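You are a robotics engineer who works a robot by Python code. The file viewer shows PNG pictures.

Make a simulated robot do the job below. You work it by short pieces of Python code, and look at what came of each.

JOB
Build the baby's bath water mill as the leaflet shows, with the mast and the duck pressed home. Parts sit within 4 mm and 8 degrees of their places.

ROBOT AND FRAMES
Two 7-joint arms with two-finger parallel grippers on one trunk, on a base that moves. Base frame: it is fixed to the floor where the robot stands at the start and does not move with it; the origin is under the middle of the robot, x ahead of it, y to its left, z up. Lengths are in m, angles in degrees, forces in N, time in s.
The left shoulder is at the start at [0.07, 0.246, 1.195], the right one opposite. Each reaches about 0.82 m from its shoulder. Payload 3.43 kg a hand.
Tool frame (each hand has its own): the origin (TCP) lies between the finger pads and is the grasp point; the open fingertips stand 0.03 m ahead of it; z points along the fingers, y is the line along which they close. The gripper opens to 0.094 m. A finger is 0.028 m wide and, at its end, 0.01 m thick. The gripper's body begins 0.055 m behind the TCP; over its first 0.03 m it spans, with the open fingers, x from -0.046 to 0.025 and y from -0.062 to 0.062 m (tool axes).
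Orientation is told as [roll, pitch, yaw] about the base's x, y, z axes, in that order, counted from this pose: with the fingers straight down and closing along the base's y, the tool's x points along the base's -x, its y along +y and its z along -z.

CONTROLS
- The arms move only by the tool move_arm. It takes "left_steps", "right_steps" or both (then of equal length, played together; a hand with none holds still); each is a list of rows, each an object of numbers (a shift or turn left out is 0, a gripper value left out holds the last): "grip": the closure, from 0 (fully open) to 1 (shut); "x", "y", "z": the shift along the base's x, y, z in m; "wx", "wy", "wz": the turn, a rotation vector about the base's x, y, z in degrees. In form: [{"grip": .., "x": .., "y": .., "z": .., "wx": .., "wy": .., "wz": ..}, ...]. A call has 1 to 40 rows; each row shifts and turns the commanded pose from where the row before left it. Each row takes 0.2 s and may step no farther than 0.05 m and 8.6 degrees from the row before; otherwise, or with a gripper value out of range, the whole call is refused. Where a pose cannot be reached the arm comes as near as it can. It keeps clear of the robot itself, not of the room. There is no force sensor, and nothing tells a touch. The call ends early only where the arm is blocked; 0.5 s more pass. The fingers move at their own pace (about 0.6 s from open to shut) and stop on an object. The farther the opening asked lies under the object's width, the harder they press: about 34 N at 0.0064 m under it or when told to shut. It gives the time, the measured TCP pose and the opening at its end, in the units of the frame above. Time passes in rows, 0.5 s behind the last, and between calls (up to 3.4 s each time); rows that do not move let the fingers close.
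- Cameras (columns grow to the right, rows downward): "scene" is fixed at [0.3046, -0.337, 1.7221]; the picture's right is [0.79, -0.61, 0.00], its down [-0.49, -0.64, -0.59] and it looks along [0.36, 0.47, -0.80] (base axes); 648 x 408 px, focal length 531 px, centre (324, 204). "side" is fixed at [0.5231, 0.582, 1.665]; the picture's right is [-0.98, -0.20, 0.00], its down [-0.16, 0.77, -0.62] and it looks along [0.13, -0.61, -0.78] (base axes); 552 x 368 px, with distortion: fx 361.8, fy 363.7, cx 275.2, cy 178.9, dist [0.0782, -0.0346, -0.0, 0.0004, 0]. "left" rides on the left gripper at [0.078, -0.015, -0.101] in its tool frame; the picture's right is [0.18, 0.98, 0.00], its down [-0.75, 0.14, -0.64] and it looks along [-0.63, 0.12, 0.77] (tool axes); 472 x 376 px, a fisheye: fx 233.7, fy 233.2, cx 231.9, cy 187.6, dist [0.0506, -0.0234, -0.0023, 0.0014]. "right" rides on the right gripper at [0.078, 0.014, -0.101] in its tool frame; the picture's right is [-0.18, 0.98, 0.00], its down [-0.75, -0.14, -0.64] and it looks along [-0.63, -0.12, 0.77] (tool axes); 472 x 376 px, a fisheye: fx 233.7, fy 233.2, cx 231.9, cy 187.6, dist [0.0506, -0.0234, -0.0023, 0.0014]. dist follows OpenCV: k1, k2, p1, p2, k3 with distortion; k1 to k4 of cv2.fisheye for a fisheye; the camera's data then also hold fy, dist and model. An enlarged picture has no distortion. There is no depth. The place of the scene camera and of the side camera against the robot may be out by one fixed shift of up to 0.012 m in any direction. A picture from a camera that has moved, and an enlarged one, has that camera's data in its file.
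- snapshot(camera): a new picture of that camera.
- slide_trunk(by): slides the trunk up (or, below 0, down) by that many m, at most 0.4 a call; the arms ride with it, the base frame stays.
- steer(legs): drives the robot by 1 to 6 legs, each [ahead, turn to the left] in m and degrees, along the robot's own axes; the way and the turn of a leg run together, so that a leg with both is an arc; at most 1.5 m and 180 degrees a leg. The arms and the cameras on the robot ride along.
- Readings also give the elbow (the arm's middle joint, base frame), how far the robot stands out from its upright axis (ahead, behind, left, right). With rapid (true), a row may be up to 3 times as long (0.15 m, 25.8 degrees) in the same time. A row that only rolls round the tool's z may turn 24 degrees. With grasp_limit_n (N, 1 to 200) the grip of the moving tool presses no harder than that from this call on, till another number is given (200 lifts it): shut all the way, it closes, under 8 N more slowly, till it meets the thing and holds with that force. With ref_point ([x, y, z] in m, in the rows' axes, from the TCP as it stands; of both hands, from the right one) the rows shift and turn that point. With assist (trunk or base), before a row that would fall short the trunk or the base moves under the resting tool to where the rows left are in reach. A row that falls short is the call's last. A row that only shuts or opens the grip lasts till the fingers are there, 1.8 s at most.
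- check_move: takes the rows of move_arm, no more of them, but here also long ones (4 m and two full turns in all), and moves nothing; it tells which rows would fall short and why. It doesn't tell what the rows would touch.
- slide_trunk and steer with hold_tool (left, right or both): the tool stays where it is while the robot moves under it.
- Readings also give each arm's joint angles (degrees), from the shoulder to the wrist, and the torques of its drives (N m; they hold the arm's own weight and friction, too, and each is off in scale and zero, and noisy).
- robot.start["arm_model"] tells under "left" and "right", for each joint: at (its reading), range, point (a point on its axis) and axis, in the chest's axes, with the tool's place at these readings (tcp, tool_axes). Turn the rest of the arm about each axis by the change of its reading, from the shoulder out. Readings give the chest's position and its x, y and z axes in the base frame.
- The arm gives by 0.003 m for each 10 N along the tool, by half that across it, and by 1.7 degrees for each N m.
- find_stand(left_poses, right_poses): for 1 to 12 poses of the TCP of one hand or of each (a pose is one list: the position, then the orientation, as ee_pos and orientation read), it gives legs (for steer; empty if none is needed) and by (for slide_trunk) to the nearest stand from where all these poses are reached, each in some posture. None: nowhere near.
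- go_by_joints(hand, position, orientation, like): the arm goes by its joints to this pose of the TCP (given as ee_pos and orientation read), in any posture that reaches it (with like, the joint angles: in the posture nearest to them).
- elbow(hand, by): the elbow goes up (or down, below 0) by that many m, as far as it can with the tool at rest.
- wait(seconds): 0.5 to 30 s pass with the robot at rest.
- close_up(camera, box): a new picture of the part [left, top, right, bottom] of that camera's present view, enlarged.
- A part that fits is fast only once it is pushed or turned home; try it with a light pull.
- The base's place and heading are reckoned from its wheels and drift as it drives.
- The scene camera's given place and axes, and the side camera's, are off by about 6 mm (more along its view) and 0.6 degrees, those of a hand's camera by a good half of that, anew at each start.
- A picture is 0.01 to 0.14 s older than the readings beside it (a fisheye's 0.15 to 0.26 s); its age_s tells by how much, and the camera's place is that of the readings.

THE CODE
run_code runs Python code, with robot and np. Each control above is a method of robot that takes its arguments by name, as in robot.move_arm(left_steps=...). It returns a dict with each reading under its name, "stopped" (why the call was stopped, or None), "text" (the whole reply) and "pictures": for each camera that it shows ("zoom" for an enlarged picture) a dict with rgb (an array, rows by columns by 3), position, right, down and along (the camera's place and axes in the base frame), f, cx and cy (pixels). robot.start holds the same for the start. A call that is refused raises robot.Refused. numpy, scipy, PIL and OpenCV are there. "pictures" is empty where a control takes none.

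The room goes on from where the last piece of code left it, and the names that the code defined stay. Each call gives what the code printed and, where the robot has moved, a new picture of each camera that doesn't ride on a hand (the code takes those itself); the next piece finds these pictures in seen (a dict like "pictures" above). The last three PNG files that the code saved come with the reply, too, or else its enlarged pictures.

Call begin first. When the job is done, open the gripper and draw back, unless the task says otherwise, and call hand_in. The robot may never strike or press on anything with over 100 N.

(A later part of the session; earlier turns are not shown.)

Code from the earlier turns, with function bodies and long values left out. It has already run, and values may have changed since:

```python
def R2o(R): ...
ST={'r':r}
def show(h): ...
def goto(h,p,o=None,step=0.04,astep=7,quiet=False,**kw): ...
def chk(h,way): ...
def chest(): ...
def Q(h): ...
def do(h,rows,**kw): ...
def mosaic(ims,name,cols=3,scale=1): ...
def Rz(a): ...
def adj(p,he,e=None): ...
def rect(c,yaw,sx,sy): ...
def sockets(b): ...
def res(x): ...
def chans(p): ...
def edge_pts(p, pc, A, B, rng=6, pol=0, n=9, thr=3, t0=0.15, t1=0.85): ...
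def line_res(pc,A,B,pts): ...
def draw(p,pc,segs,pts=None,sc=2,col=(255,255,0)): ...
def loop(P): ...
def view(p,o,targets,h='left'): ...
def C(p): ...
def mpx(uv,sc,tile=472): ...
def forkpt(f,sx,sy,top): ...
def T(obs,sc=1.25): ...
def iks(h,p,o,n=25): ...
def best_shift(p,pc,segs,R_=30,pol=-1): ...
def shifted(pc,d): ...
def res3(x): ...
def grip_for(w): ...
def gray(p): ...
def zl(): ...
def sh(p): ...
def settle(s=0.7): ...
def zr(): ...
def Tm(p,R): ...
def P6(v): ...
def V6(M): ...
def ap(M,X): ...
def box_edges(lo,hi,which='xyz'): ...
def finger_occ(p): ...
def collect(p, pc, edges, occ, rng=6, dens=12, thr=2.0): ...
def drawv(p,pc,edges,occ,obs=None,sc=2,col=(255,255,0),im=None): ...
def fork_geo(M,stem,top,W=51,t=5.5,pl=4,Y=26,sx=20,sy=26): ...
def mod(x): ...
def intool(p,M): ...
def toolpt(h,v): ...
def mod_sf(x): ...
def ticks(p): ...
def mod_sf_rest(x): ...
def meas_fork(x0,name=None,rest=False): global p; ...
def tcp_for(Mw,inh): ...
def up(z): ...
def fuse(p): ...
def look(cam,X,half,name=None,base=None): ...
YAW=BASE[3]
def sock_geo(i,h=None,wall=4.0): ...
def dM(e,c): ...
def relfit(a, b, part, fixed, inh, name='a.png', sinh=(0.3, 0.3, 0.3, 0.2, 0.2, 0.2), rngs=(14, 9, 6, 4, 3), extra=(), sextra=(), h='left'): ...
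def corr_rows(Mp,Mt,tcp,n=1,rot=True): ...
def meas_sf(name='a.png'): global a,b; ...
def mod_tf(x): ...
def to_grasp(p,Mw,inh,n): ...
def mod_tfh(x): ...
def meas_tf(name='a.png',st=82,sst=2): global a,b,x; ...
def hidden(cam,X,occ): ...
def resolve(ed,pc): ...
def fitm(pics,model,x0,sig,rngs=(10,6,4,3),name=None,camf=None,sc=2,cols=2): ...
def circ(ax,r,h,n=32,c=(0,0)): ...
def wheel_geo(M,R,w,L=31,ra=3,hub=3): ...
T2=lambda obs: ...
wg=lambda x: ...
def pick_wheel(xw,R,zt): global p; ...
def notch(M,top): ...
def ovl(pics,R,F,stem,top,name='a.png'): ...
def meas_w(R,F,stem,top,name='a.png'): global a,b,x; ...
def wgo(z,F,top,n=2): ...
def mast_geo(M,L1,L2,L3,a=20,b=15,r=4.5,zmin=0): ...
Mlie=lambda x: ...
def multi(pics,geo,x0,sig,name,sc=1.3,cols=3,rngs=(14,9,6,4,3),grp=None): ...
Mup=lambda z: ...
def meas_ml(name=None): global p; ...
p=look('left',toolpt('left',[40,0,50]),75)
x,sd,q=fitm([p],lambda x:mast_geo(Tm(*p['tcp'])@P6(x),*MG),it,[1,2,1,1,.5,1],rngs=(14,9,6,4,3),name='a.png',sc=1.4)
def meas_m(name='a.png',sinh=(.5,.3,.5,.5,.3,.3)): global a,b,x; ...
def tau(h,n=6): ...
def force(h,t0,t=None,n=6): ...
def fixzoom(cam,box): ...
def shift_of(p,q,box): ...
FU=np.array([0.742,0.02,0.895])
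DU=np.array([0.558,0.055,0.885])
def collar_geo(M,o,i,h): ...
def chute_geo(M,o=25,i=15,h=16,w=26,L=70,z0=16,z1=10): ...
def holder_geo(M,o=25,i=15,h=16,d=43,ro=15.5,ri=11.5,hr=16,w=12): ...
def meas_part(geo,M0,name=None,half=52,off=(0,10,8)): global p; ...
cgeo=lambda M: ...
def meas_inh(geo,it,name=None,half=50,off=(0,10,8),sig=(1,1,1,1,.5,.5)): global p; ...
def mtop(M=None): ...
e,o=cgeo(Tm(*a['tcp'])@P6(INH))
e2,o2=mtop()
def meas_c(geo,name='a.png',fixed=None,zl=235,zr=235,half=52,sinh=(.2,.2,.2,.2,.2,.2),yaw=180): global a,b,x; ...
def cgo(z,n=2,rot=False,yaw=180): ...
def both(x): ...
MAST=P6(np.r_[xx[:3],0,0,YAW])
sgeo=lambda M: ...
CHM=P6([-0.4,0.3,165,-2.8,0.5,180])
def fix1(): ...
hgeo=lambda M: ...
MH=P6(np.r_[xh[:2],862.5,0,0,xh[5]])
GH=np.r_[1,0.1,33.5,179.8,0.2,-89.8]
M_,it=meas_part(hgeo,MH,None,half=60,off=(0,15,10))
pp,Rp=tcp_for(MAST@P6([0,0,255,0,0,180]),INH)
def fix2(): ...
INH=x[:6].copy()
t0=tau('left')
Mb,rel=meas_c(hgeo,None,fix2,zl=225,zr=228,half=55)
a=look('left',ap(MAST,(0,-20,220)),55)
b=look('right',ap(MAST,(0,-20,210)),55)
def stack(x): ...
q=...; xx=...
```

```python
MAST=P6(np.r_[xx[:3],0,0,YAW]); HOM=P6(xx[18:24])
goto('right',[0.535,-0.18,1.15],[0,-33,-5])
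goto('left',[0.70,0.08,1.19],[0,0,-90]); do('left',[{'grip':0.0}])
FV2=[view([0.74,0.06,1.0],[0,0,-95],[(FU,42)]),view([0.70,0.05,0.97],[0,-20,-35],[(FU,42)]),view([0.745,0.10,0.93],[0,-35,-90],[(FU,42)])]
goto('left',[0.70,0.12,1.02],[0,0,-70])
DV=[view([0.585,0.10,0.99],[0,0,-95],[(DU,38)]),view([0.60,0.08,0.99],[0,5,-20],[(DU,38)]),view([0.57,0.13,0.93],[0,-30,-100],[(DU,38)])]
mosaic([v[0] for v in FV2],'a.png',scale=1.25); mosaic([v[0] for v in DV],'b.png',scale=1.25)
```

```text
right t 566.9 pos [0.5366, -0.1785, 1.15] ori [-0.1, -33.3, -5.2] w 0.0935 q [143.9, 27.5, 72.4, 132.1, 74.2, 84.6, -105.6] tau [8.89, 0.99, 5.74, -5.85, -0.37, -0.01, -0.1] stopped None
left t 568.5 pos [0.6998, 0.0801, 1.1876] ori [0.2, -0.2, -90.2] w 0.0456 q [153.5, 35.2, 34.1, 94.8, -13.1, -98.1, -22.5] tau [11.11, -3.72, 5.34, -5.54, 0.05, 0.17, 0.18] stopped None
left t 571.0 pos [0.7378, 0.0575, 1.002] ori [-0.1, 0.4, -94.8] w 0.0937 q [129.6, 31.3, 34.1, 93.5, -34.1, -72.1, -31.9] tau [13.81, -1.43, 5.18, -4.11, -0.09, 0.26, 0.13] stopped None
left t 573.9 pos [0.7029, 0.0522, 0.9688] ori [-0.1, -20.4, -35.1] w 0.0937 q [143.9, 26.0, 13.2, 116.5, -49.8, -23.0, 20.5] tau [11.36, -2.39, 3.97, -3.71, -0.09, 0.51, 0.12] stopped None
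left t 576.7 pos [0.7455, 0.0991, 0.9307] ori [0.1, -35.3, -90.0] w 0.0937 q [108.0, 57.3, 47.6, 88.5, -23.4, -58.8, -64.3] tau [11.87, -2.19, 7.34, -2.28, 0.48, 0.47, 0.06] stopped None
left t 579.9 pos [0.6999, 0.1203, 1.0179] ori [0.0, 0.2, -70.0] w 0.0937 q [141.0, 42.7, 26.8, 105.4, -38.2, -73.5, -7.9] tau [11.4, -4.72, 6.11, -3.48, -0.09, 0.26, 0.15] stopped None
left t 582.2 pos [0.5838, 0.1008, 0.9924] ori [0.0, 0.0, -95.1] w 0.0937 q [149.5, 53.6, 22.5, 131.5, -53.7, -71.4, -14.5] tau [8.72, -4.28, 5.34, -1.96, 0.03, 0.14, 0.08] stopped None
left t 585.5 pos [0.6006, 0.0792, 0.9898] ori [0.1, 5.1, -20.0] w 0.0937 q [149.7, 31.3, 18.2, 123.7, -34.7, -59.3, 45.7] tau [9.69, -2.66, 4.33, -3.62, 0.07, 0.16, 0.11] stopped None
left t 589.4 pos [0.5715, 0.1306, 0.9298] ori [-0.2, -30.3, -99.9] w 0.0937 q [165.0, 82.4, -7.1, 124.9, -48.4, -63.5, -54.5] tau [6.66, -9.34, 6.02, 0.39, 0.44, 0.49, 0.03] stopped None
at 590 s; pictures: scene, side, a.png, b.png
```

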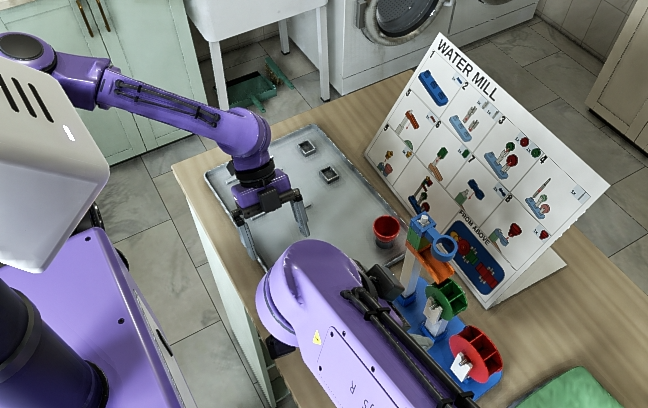

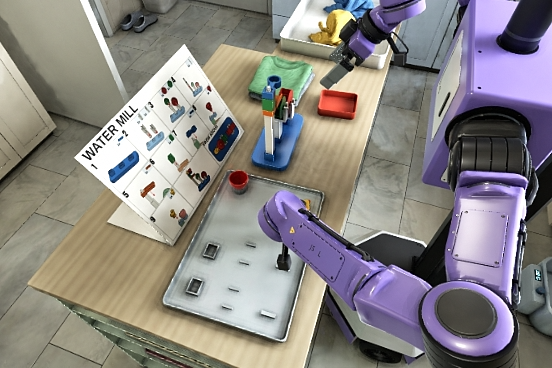

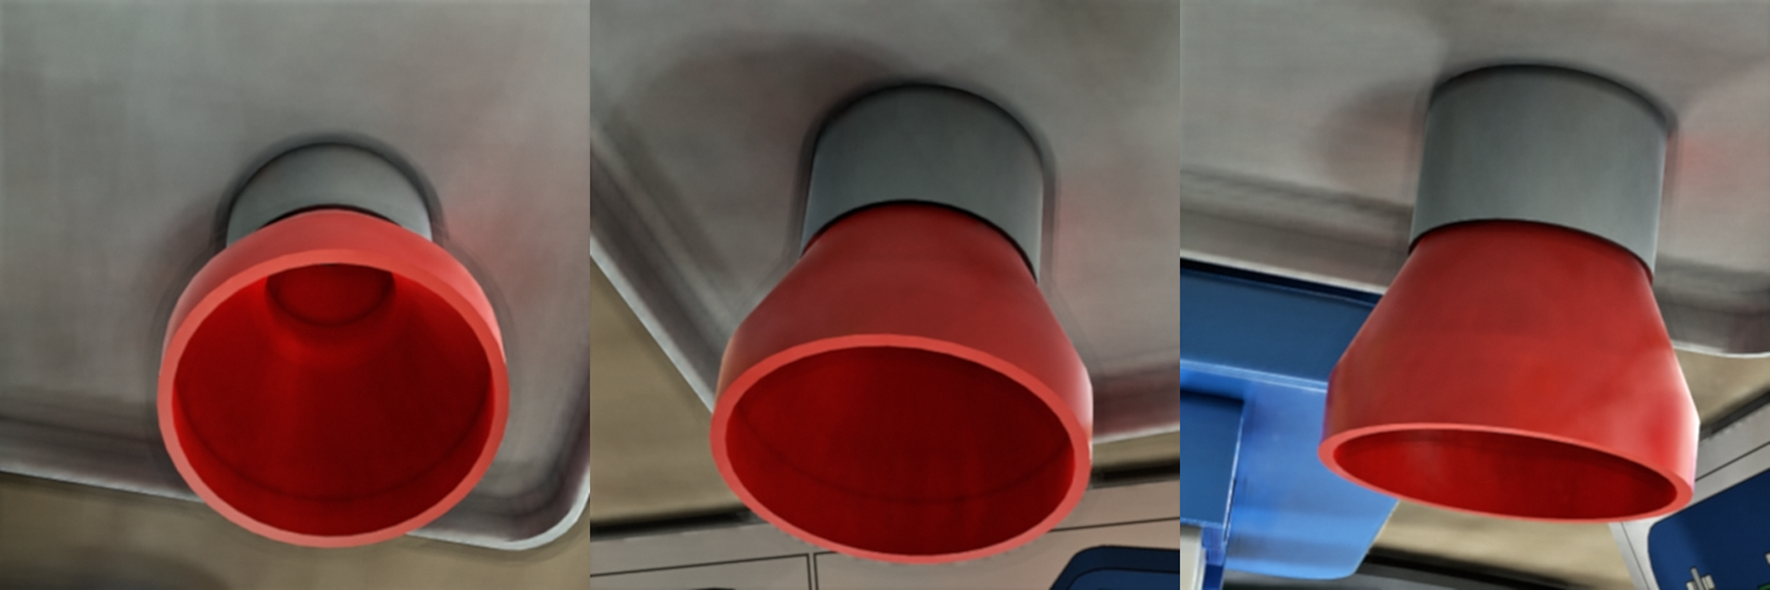

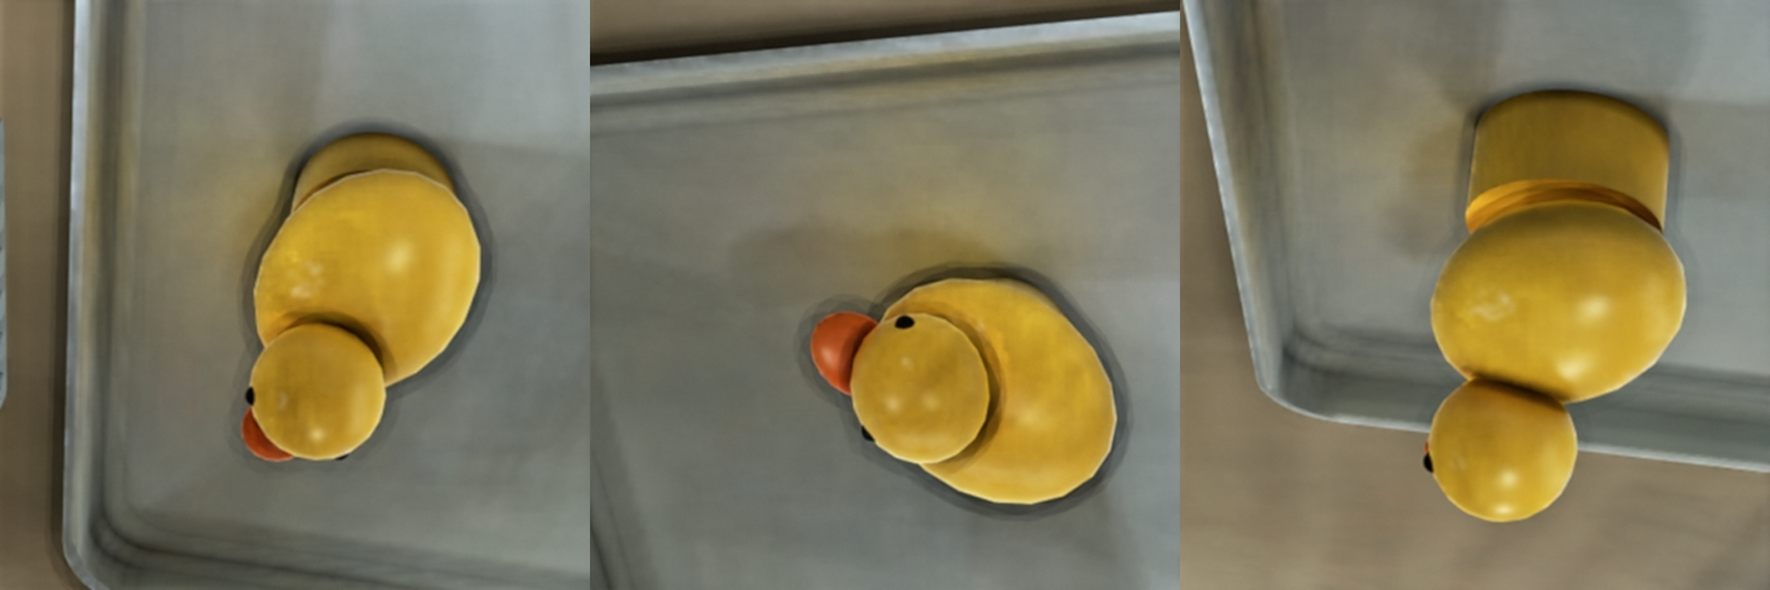

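```python
fc=T2([(FV2[0][0],(334,398)),(FV2[1][0],(901,448)),(FV2[2][0],(1506,474))]); print(fc)
def resolve(ed,pc):
    out=[]
    for e in ed:
        if len(e)>3:
            A,B,pol,r=e[:4]; r2=e[4] if len(e)>4 else r
            ax=(B-A)/np.linalg.norm(B-A); v=pc['position']-A; h=v@ax; vr=v-h*ax; dd=np.linalg.norm(vr); u=vr/dd; w=np.cross(ax,u)
            k=(abs(r2)-abs(r))/1000/np.linalg.norm(B-A); c=np.clip((abs(r)/1000+k*h)/dd,-1,1); n=u*c-np.sign(r)*w*np.sqrt(1-c*c)
            out.append((A+n*abs(r)/1000*1.003,B+n*abs(r2)/1000*1.003,pol))
        else: out.append(e)
    return out
def funnel_geo(M,R=23,Ri=21,hb=9,hc=33,rc=15,neck=None):
    # origin: centre of the rim, z up
    E=loop(ap(M,circ(2,R,0,28)))+loop(ap(M,circ(2,Ri,0,28)))
    for s_ in(-1,1):
        E+=[(ap(M,(0,0,-hb)),ap(M,(0,0,0)),0,s_*R),(ap(M,(0,0,-hc)),ap(M,(0,0,-hb)),0,s_*rc,s_*R)]
        if neck: E.append((ap(M,(0,0,-neck[1])),ap(M,(0,0,-hc-1)),0,s_*neck[0]))
    return E,[(M,2,R-.3,-hb,-0.1)]
xf,sd,q=multi([v[0] for v in FV2],lambda x:funnel_geo(P6(x[:6]),*x[6:11]),np.r_[fc[0]*1000,0,0,0,23,21,9,30,16],[2,2,2,1,1,0,2,2,2,0,2],'a.png',rngs=(20,14,9,6,4,3)); print(xf,sd,q)
```

```text
(array([0.7437, 0.0198, 0.9142]), array([0.0003, 0.0009, 0.001 ]))
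[743.8602  19.1867 915.2395   0.1758   0.121    0.      22.902   22.9039  14.1632  30.      16.1523] [0.3382 0.4877 0.4496 0.0951 0.0963 0.     0.0761 0.0769 0.366  0.     0.163 ] (348, 0.05)
at 590 s; pictures: a.png
```

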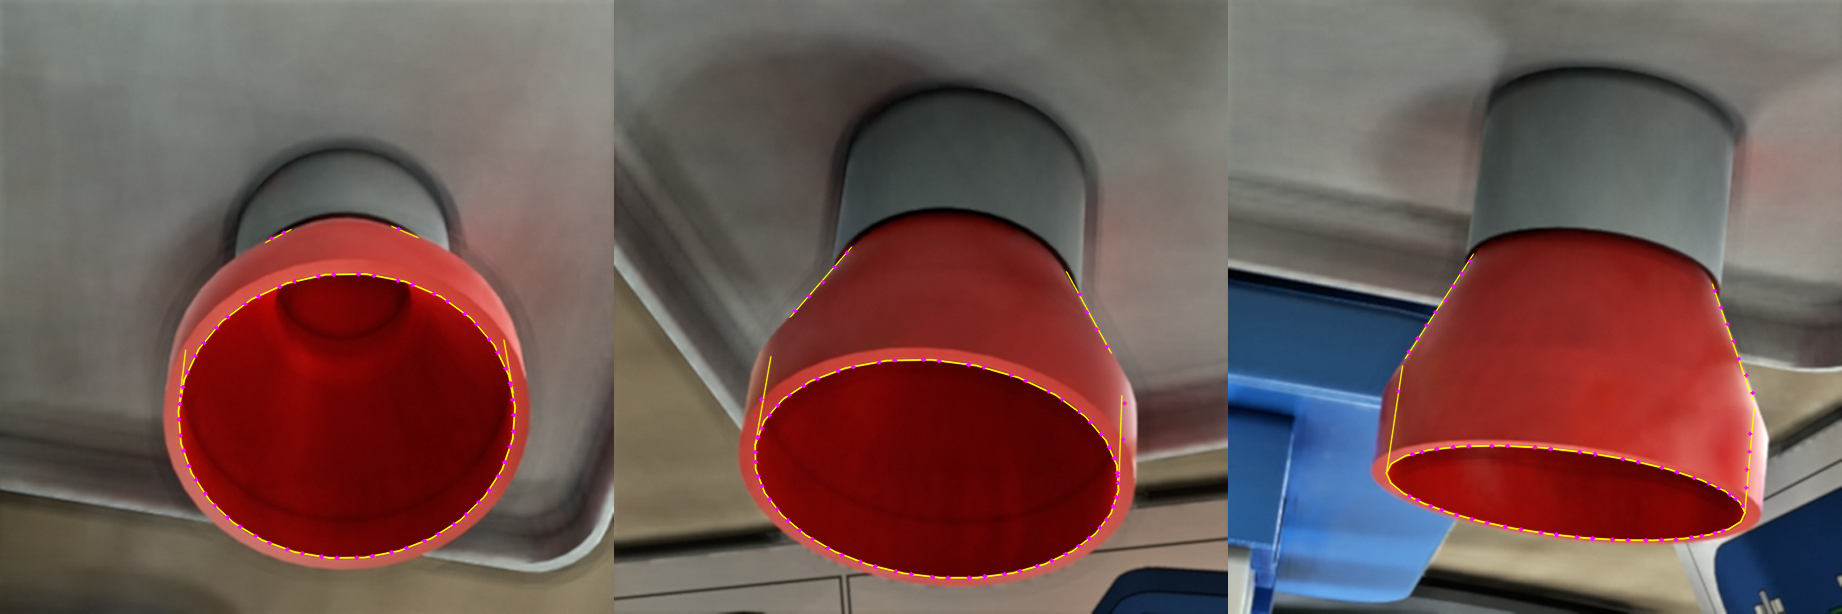

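```python
FG=(25,23,10,30,16.1); fgeo=lambda M:funnel_geo(M,*FG)
xf,sd,q=multi([v[0] for v in FV2],lambda x:funnel_geo(P6(x[:6]),*x[6:11]),np.r_[xf[:6],FG],[2,2,2,1,1,0,.5,.5,1,0,1],None,rngs=(5,4,3)); print(xf,q)
MF=P6(np.r_[xf[:3],0,0,YAW+180]); GF=np.r_[0,0,14,179.8,0.2,-89.8]
pg,Rg=tcp_for(MF,GF); print(pg,R2o(Rg))
goto('left',[0.64,0.14,1.02],[0,0,-95]); do('left',[{'grip':grip_for(0.072)}])
goto('left',pg+[0,0.02,0.08],Rg); goto('left',pg+up(0.03),Rg,step=0.02); settle()
def meas_fu(name=None):
    global p
    p=look('left',ap(MF,(0,0,-10)),58)
    x,sd,q=fitm([p],lambda x:fgeo(P6(x)),V6(MF),[2,2,1,.1,.1,0],rngs=(7,5,4,3),name=name,sc=1.4); it=intool(p,P6(x)); print(x,q,'in tool',it); return P6(x),it
M_,it=meas_fu('b.png')
do('left',to_grasp(p,M_,GF,4)); settle(); M_,it=meas_fu('a.png')
```

```text
[743.931   19.1307 915.2004   0.1437   0.0978   0.      24.99    22.9109   9.8789  30.      16.0734] (344, 0.21)
[0.7439 0.0192 0.9292] [  0.1993  -0.2007 -94.9451]
left t 591.5 pos [0.6387, 0.1385, 1.021] ori [0.0, 0.3, -95.1] w 0.0937 q [154.2, 47.4, 16.0, 119.9, -42.3, -70.2, -30.8] tau [9.5, -5.46, 5.64, -3.16, -0.03, 0.32, 0.09] stopped None
left t 593.9 pos [0.7441, 0.0422, 1.0098] ori [0.0, -0.4, -95.1] w 0.0726 q [129.9, 27.3, 33.0, 91.3, -30.1, -70.7, -33.9] tau [14.0, -0.46, 5.48, -4.17, -0.03, 0.27, 0.09] stopped None
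left t 595.1 pos [0.7446, 0.0179, 0.9592] ori [0.2, 0.1, -95.0] w 0.0726 q [122.8, 23.0, 33.7, 89.0, -34.5, -64.3, -32.5] tau [14.13, -0.63, 5.04, -3.81, -0.11, 0.32, 0.15] stopped None
[743.6837  19.5336 914.3686  -0.0075  -0.0103 174.8549] (115, 0.24) in tool [   1.7875   -1.0623   44.7936 -179.989     0.2664  -89.9021]
[743.5303  19.1315 914.8306  -0.0338  -0.0129 174.8549] (132, 0.24) in tool [  0.2556   0.1846  12.2432 179.6527   0.0221 -89.4234]
at 598 s; pictures: scene, side, b.png, a.png
```

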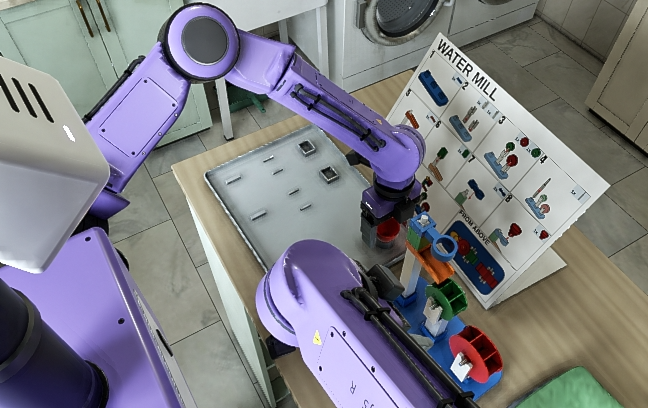

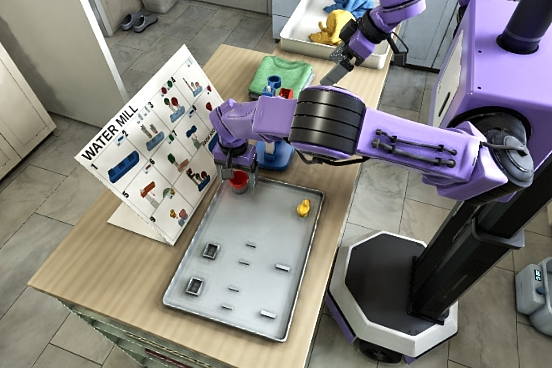

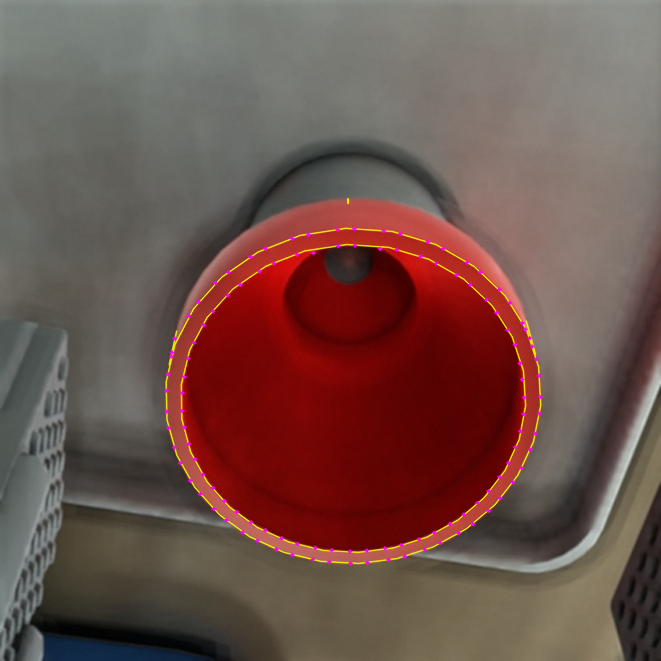

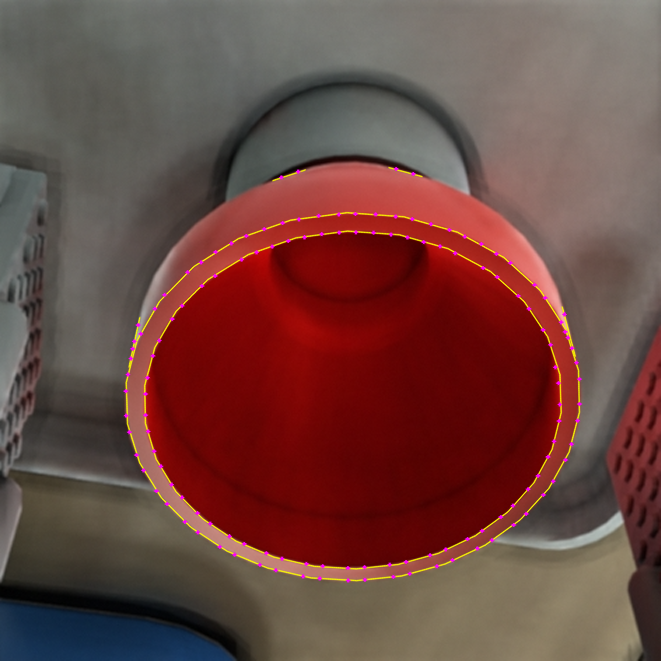

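```python
do('left',[{'grip':1.0}],grasp_limit_n=20); settle(); show('left')
do('left',[{'z':0.005}]*5+[{'z':0.02,'y':0.01}]*2); settle(); show('left')
p=look('left',toolpt('left',[0,0,25]),58)
x,sd,q=fitm([p],lambda x:fgeo(Tm(*p['tcp'])@P6(x)),it,[1,1,1,2,1,0],rngs=(7,5,4,3),name='b.png',sc=1.3); print(x,sd,q); INH=x.copy()
RING=MAST@HOM@P6([0,46.4,15.2,0,0,0]); print(V6(RING))
pp,Rp=tcp_for(Tm(RING[:3,3]+up(0.053+0.012),Rz(YAW+180)),INH); print(pp,R2o(Rp))
way=[([0.72,0.08,1.10],Rp),([0.70,0.05,1.215],Rp),([pp[0],pp[1],1.215],Rp),(pp,Rp)]
t=chk('left',way); print(t); assert t.startswith('every') and 0.047<ST['r']['left_width']<0.052
goto('left',*way[0]); goto('left',*way[1])
goto('right',[0.56,-0.135,1.155],[0,-33,-5])
goto('left',*way[2],step=0.03); goto('left',pp,Rp,step=0.01); settle()
a=look('left',RING[:3,3]+up(0.035),55); b=look('right',RING[:3,3]+up(0.012),45)
def fix3():
    e,o=hgeo(MAST@HOM); return e,o
e,o=fgeo(Tm(*a['tcp'])@P6(INH)); e2,o2=fix3()
mosaic([drawv(q_,C(q_),resolve(e+e2,C(q_)),o+o2+finger_occ(q_)) for q_ in (a,b)],'a.png',cols=2)
```

```text
left t 599.8 pos [0.7435, 0.0188, 0.9262] ori [0.1, -0.4, -94.6] w 0.0468 q [118.9, 22.2, 32.7, 87.8, -36.5, -60.2, -33.4] tau [14.41, -0.26, 4.7, -4.28, -0.01, 0.3, 0.14] stopped None
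left t 602.5 pos [0.7442, 0.0389, 0.9907] ori [0.1, -0.4, -94.6] w 0.0468 q [127.3, 26.8, 33.1, 90.9, -32.2, -68.3, -33.5] tau [13.82, -1.07, 5.19, -4.28, -0.06, 0.27, 0.14] stopped None
[  0.3928   0.1396  11.8144 179.4815   0.0776 -89.4234] [0.1503 0.0642 0.2367 0.2349 0.2496 0.    ] (102, 0.24)
[ 679.7785 -144.2304 1112.106    -3.4409   -0.2432  175.6091]
[ 0.6796 -0.1445  1.1889] [  0.0723  -0.5192 -94.5684]
every row is in reach
Traceback (most recent call last):
  File "code85", line 9, in <module>
    t=chk('left',way); print(t); assert t.startswith('every') and 0.047<ST['r']['left_width']<0.052
                                        ^^^^^^^^^^^^^^^^^^^^^^^^^^^^^^^^^^^^^^^^^^^^^^^^^^^^^^^^^^^
AssertionError
at 603 s; pictures: scene, side, b.png
```

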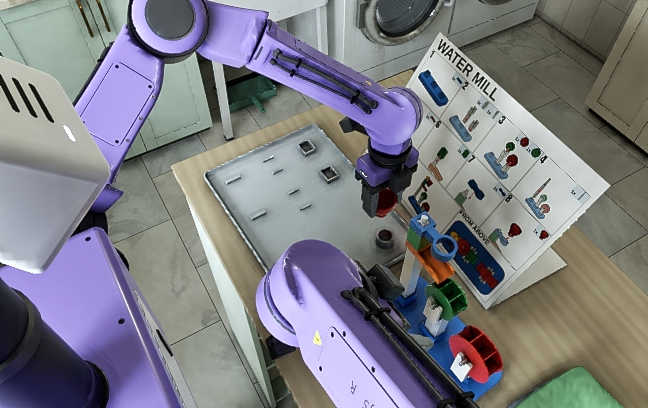

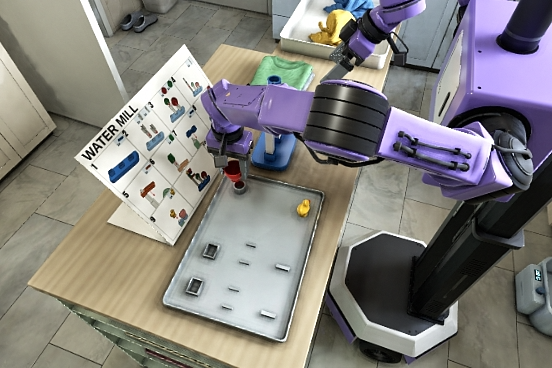

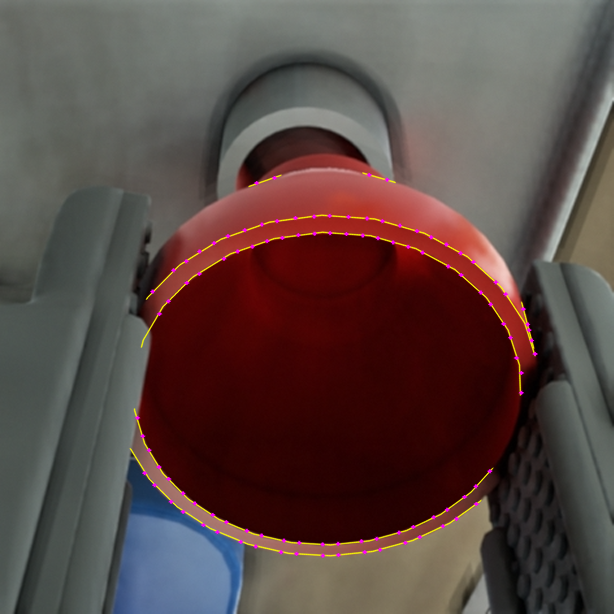

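```python
goto('left',*way[0]); goto('left',*way[1])
goto('right',[0.56,-0.135,1.155],[0,-33,-5])
goto('left',*way[2],step=0.03); goto('left',pp,Rp,step=0.01); settle()
a=look('left',RING[:3,3]+up(0.035),55); b=look('right',RING[:3,3]+up(0.012),45)
def fix3():
    e,o=hgeo(MAST@HOM); return e,o
e,o=fgeo(Tm(*a['tcp'])@P6(INH)); e2,o2=fix3()
mosaic([drawv(q_,C(q_),resolve(e+e2,C(q_)),o+o2+finger_occ(q_)) for q_ in (a,b)],'a.png',cols=2)
```

```text
left t 603.7 pos [0.7189, 0.0819, 1.1019] ori [0.0, -0.4, -94.5] w 0.0468 q [144.7, 34.8, 31.0, 97.3, -23.6, -83.0, -32.2] tau [11.62, -3.85, 5.32, -4.75, 0.07, 0.21, 0.11] stopped None
left t 604.9 pos [0.6969, 0.0474, 1.214] ori [0.0, -0.3, -94.5] w 0.0468 q [153.9, 29.0, 35.1, 91.4, -7.1, -99.2, -25.9] tau [11.16, -2.22, 5.01, -6.04, 0.0, 0.16, 0.19] stopped None
right t 606.0 pos [0.5585, -0.1354, 1.1556] ori [-0.4, -33.0, -4.8] w 0.0935 q [140.9, 18.1, 73.4, 122.7, 74.4, 84.3, -105.6] tau [8.78, 3.08, 6.09, -5.52, -0.55, -0.15, -0.01] stopped None
left t 608.2 pos [0.6842, -0.1445, 1.2154] ori [0.4, -0.7, -94.6] w 0.047 q [144.0, 3.1, 46.6, 73.3, 3.0, -98.7, -14.2] tau [12.49, 5.6, 3.64, -5.9, -0.09, 0.27, 0.11] stopped None
left t 609.3 pos [0.6795, -0.1431, 1.1884] ori [-0.1, -0.4, -95.1] w 0.047 q [143.5, 3.8, 45.8, 77.8, 0.1, -93.7, -15.6] tau [12.36, 4.23, 3.82, -6.3, -0.08, 0.3, 0.15] stopped None
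at 610 s; pictures: scene, side, a.png
```

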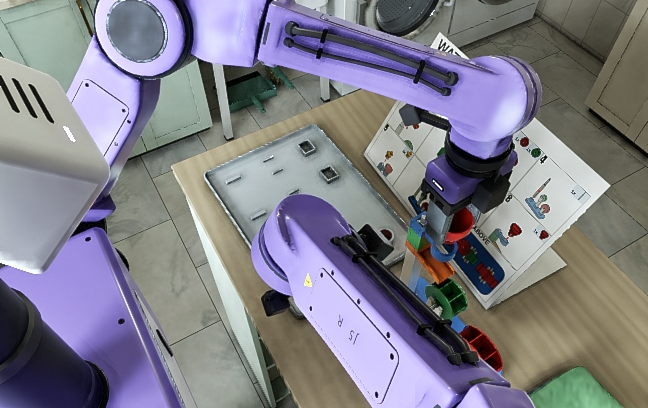

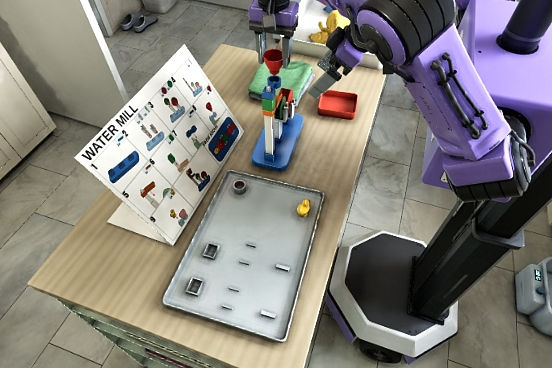

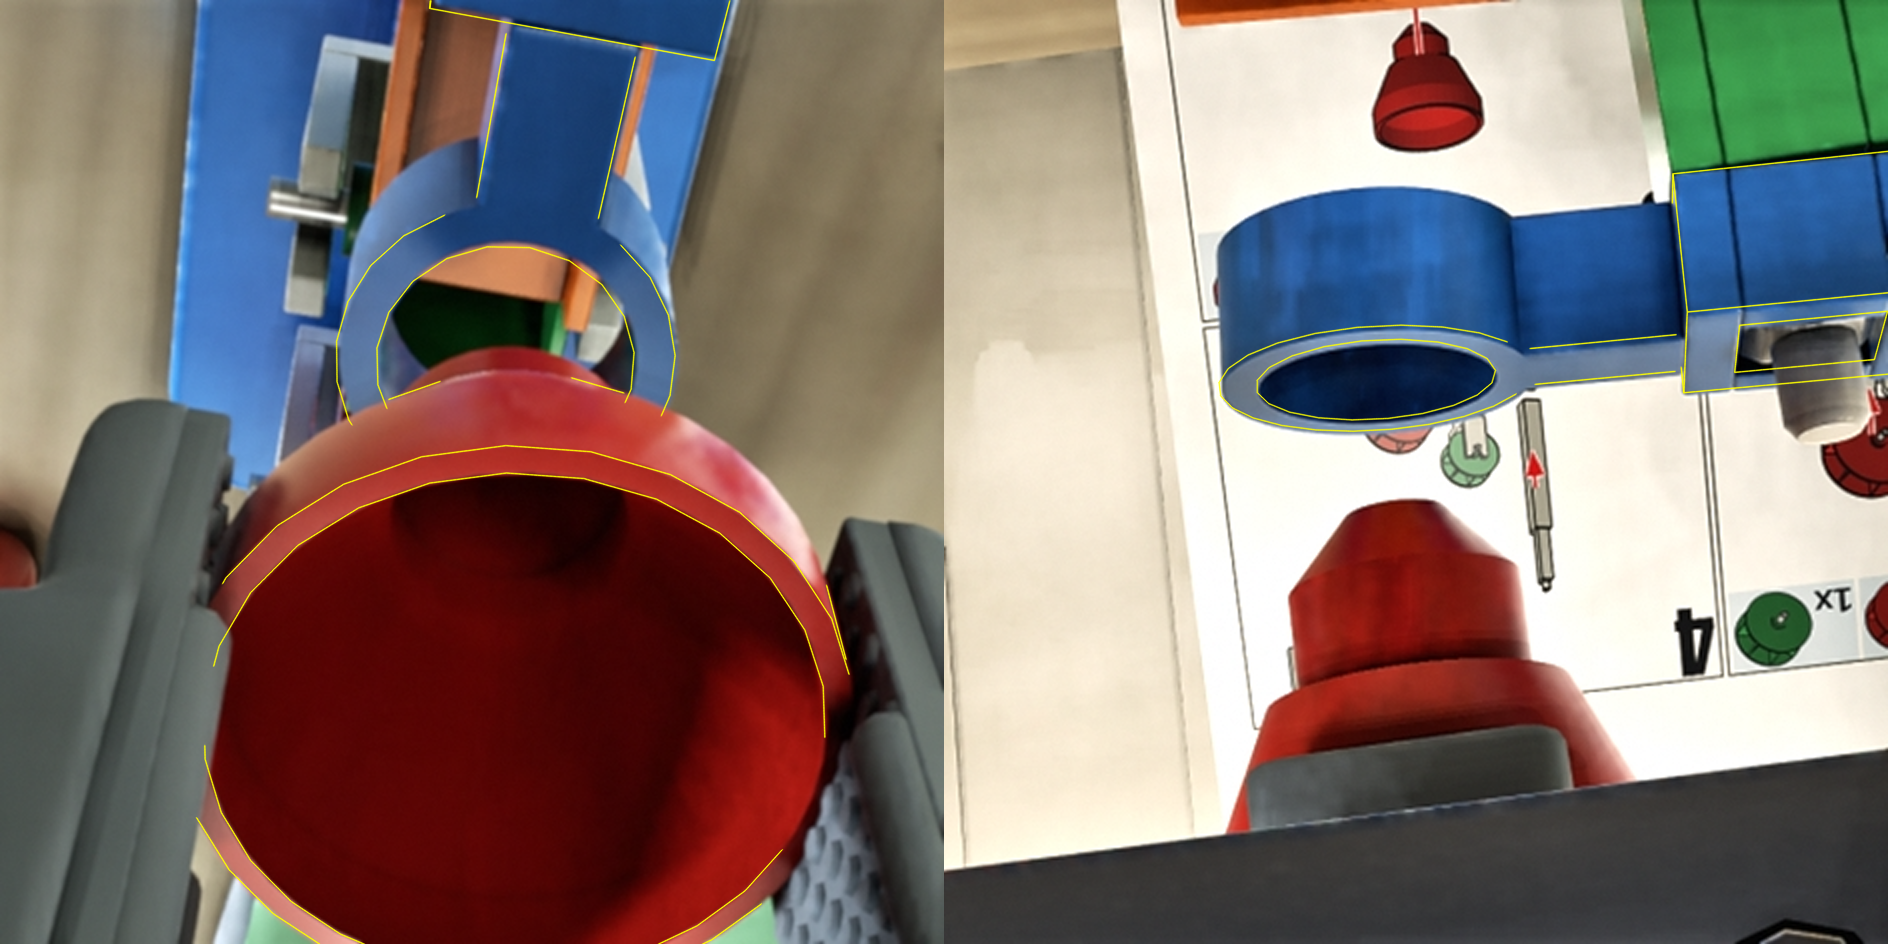

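```python
fgeo2=lambda M:funnel_geo(M,*FG,neck=(12.4,43))
def meas_f(name='a.png'):
    global a,b,x
    settle(); a=look('left',RING[:3,3]+up(0.02),58); b=look('right',RING[:3,3]+up(0.008),45)
    Mp,x,sd,q=relfit(a,b,fgeo2,fix3,INH,name=name,sinh=(.3,.2,.3,.5,.3,0),rngs=(7,5,4,3))
    rel=V6(np.linalg.inv(RING)@Mp@P6([0,0,-30,0,0,0])); print('rel',rel,q,'inh',x[:6],'err',x[6:9],x[12:15]); return Mp,rel
def fgo(z,n=2,rot=False,tilt=0.5):
    Mt=RING@P6([0,0,z,tilt,0,0])@P6([0,0,30,0,0,0]); do('left',corr_rows(Mb,Mt,a['tcp'],n=n,rot=rot))
Mb,rel=meas_f(None); INH=x[:6].copy()
fgo(25,3,True); Mb,rel=meas_f(None)
fgo(16,3); Mb,rel=meas_f('b.png')
```

```text
rel [ 0.4136 -2.2462 35.2352  3.4634  0.3031 -0.9869] (268, 0.29) inh [  0.4107   0.1863  11.7639 179.6115   0.0186 -89.4234] err [-0.2981 -0.4107 -0.1401] [-0.1546  0.2119 -0.3894]
rel [-0.6495  0.7276 25.4649  0.3721  0.2787 -0.0327] (261, 0.3) inh [  0.4346   0.168   11.7811 179.5098  -0.006  -89.4234] err [-0.0489 -0.3473  0.3493] [-0.279   0.2721 -0.3892]
rel [-0.6103 -0.0435 15.8081  0.4228  0.1813  0.0171] (260, 0.28) inh [  0.415    0.1788  11.7996 179.5024   0.0334 -89.4234] err [-0.0532 -0.5359 -0.18  ] [-0.1103  0.2486 -0.4212]
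at 614 s; pictures: scene, side, b.png
```

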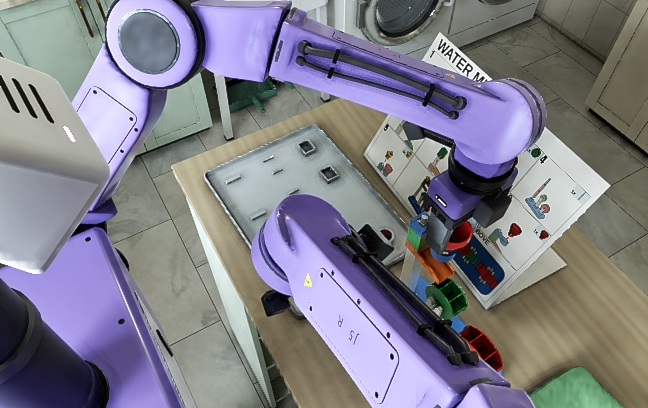

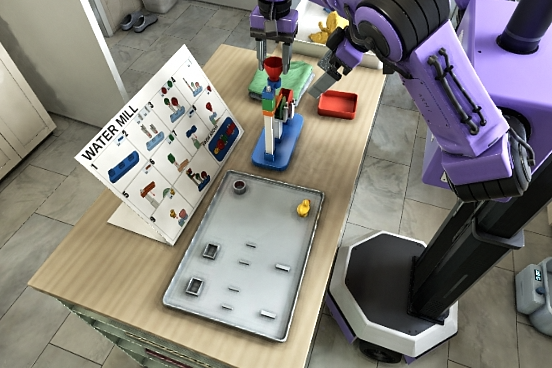

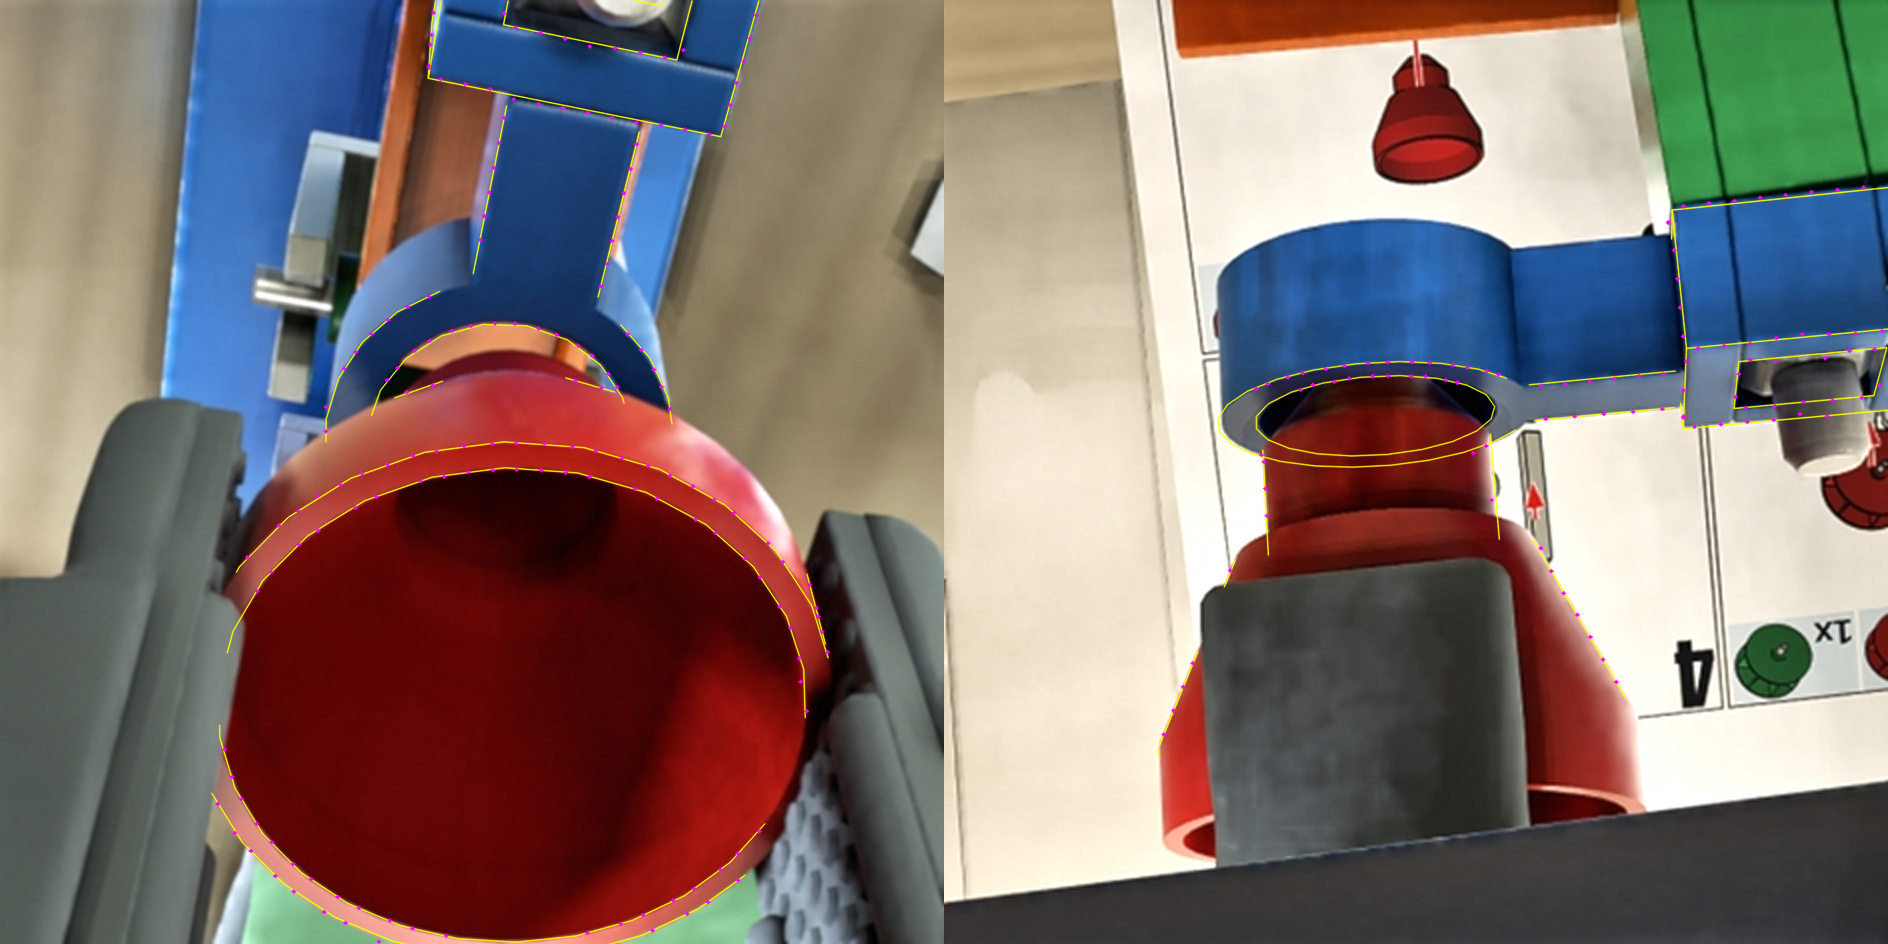

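```python
t0=tau('left',4)
fgo(8,3); Mb,rel=meas_f(None); print(force('left',t0,n=4))
fgo(1.0,3); Mb,rel=meas_f('a.png'); print(force('left',t0,n=4))
```

```text
rel [ 0.6364 -0.9265  7.887   0.4191  0.1573  0.049 ] (250, 0.26) inh [  0.4436   0.1608  11.7663 179.4655   0.0516 -89.4234] err [ 0.7778 -0.5994  0.6965] [ 0.0369  0.2628 -0.0418]
[ 0.1 -0.1  0.2]
rel [-0.3821 -0.0059  0.8976  0.3098  0.163  -0.0434] (238, 0.27) inh [  0.4446   0.149   11.757  179.4325   0.0724 -89.4234] err [-0.0219 -0.4813  0.9035] [ 0.1288  0.3519 -0.2224]
[0.1 0.1 0.3]
at 624 s; pictures: scene, side, a.png
```

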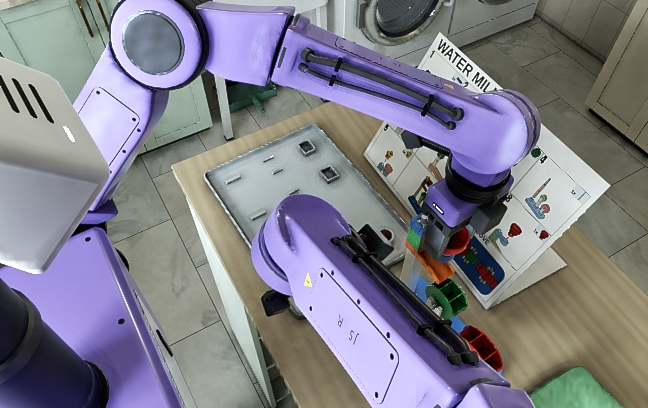

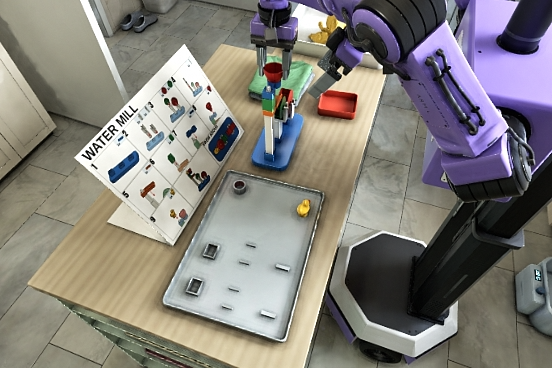

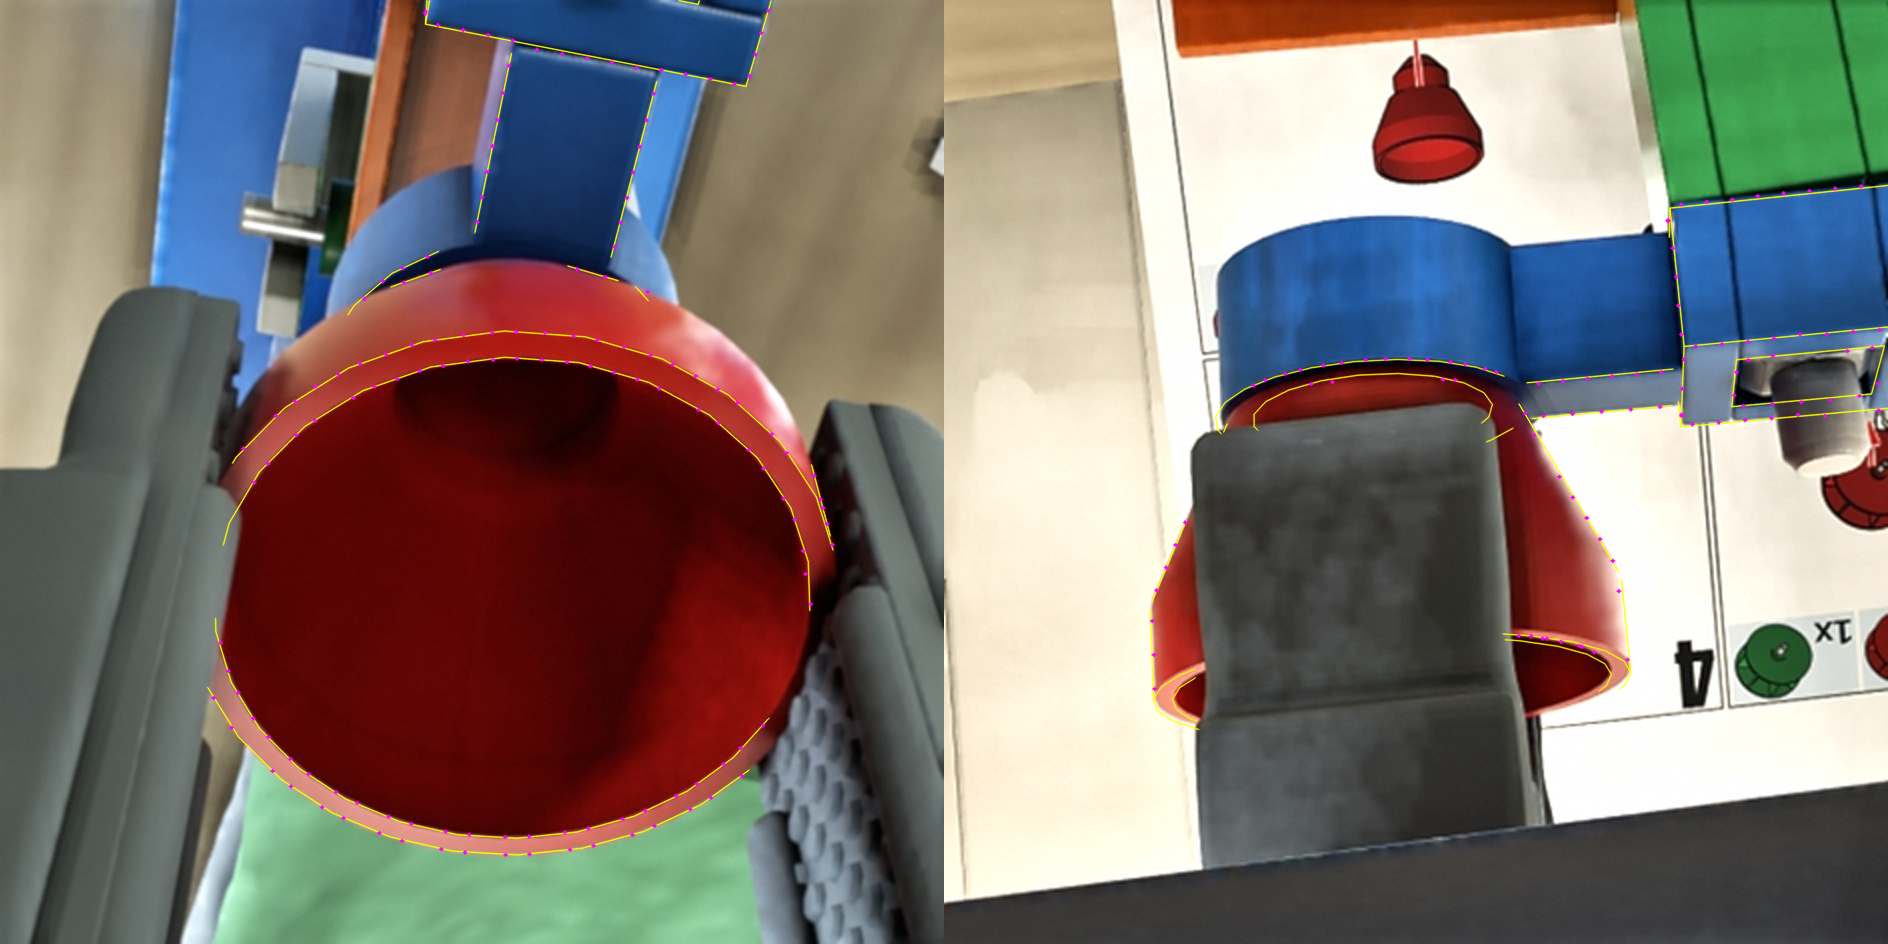

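```python
do('left',[{'z':-0.0009}]); settle(0.5); do('left',[{'grip':grip_for(0.07)}]); settle(0.5)
do('left',[{'z':0.01}]*2+[{'z':0.015}]*2); settle(); show('left')
a=look('left',RING[:3,3]+[0,0.015,0.015],58); b=look('right',RING[:3,3]+[0,0.015,0.0],55)
def stack2(x):
    M=P6(x[:6]); E,O=mtop(M)
    for g,k in [(cgeo,6),(sgeo,12),(hgeo,18),(fgeo,24)]:
        e,o=g(M@P6(x[k:k+6])); E=E+e; O=O+o
    O+=[(M@P6(x[24:30]),2,19,-22,-10),(M@P6(x[24:30]),2,16,-30,-10)]
    return E,O
SG=(26.1,15,35.8); HG=(25.9,15,15.7,46.4,17.1,13,15.6,11.8)
fu0=V6(HOM@P6([0,46.4,45.4,0,0,0]))
xx,sd,q=multi([a,b],stack2,np.r_[V6(MAST),0,0,165,-.5,0,180,0,0,181,0,0,180,V6(HOM),fu0],[1,1,.5,.3,.3,.5]+[.5,.5,1,2,2,2]*3+[1,1,1,2,2,0],'a.png',sc=2,cols=2,rngs=(7,5,4,3)); print(xx.reshape(-1,6),q)
```

```text
left t 627.9 pos [0.6793, -0.1457, 1.2026] ori [-0.2, 2.3, -93.9] w 0.07 q [144.3, 0.9, 44.9, 74.1, 3.5, -98.8, -13.2] tau [11.83, 5.35, 3.37, -6.16, -0.05, 0.16, 0.14] stopped None
[[ 683.3718  -97.0395  881.7289   -0.0588    0.0731   -5.1057]
 [   0.1301    0.1097  164.8176   -0.2396    0.7577  179.6527]
 [  -0.1309   -0.0563  180.532    -0.1441   -1.5052  180.2805]
 [   0.2037    0.1442  217.9579   -3.5335   -0.4378 -179.4923]
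 [   1.0907  -49.3485  260.8024   -3.8788   -0.1953 -179.2459]] (475, 0.29)
at 628 s; pictures: scene, side, a.png
```

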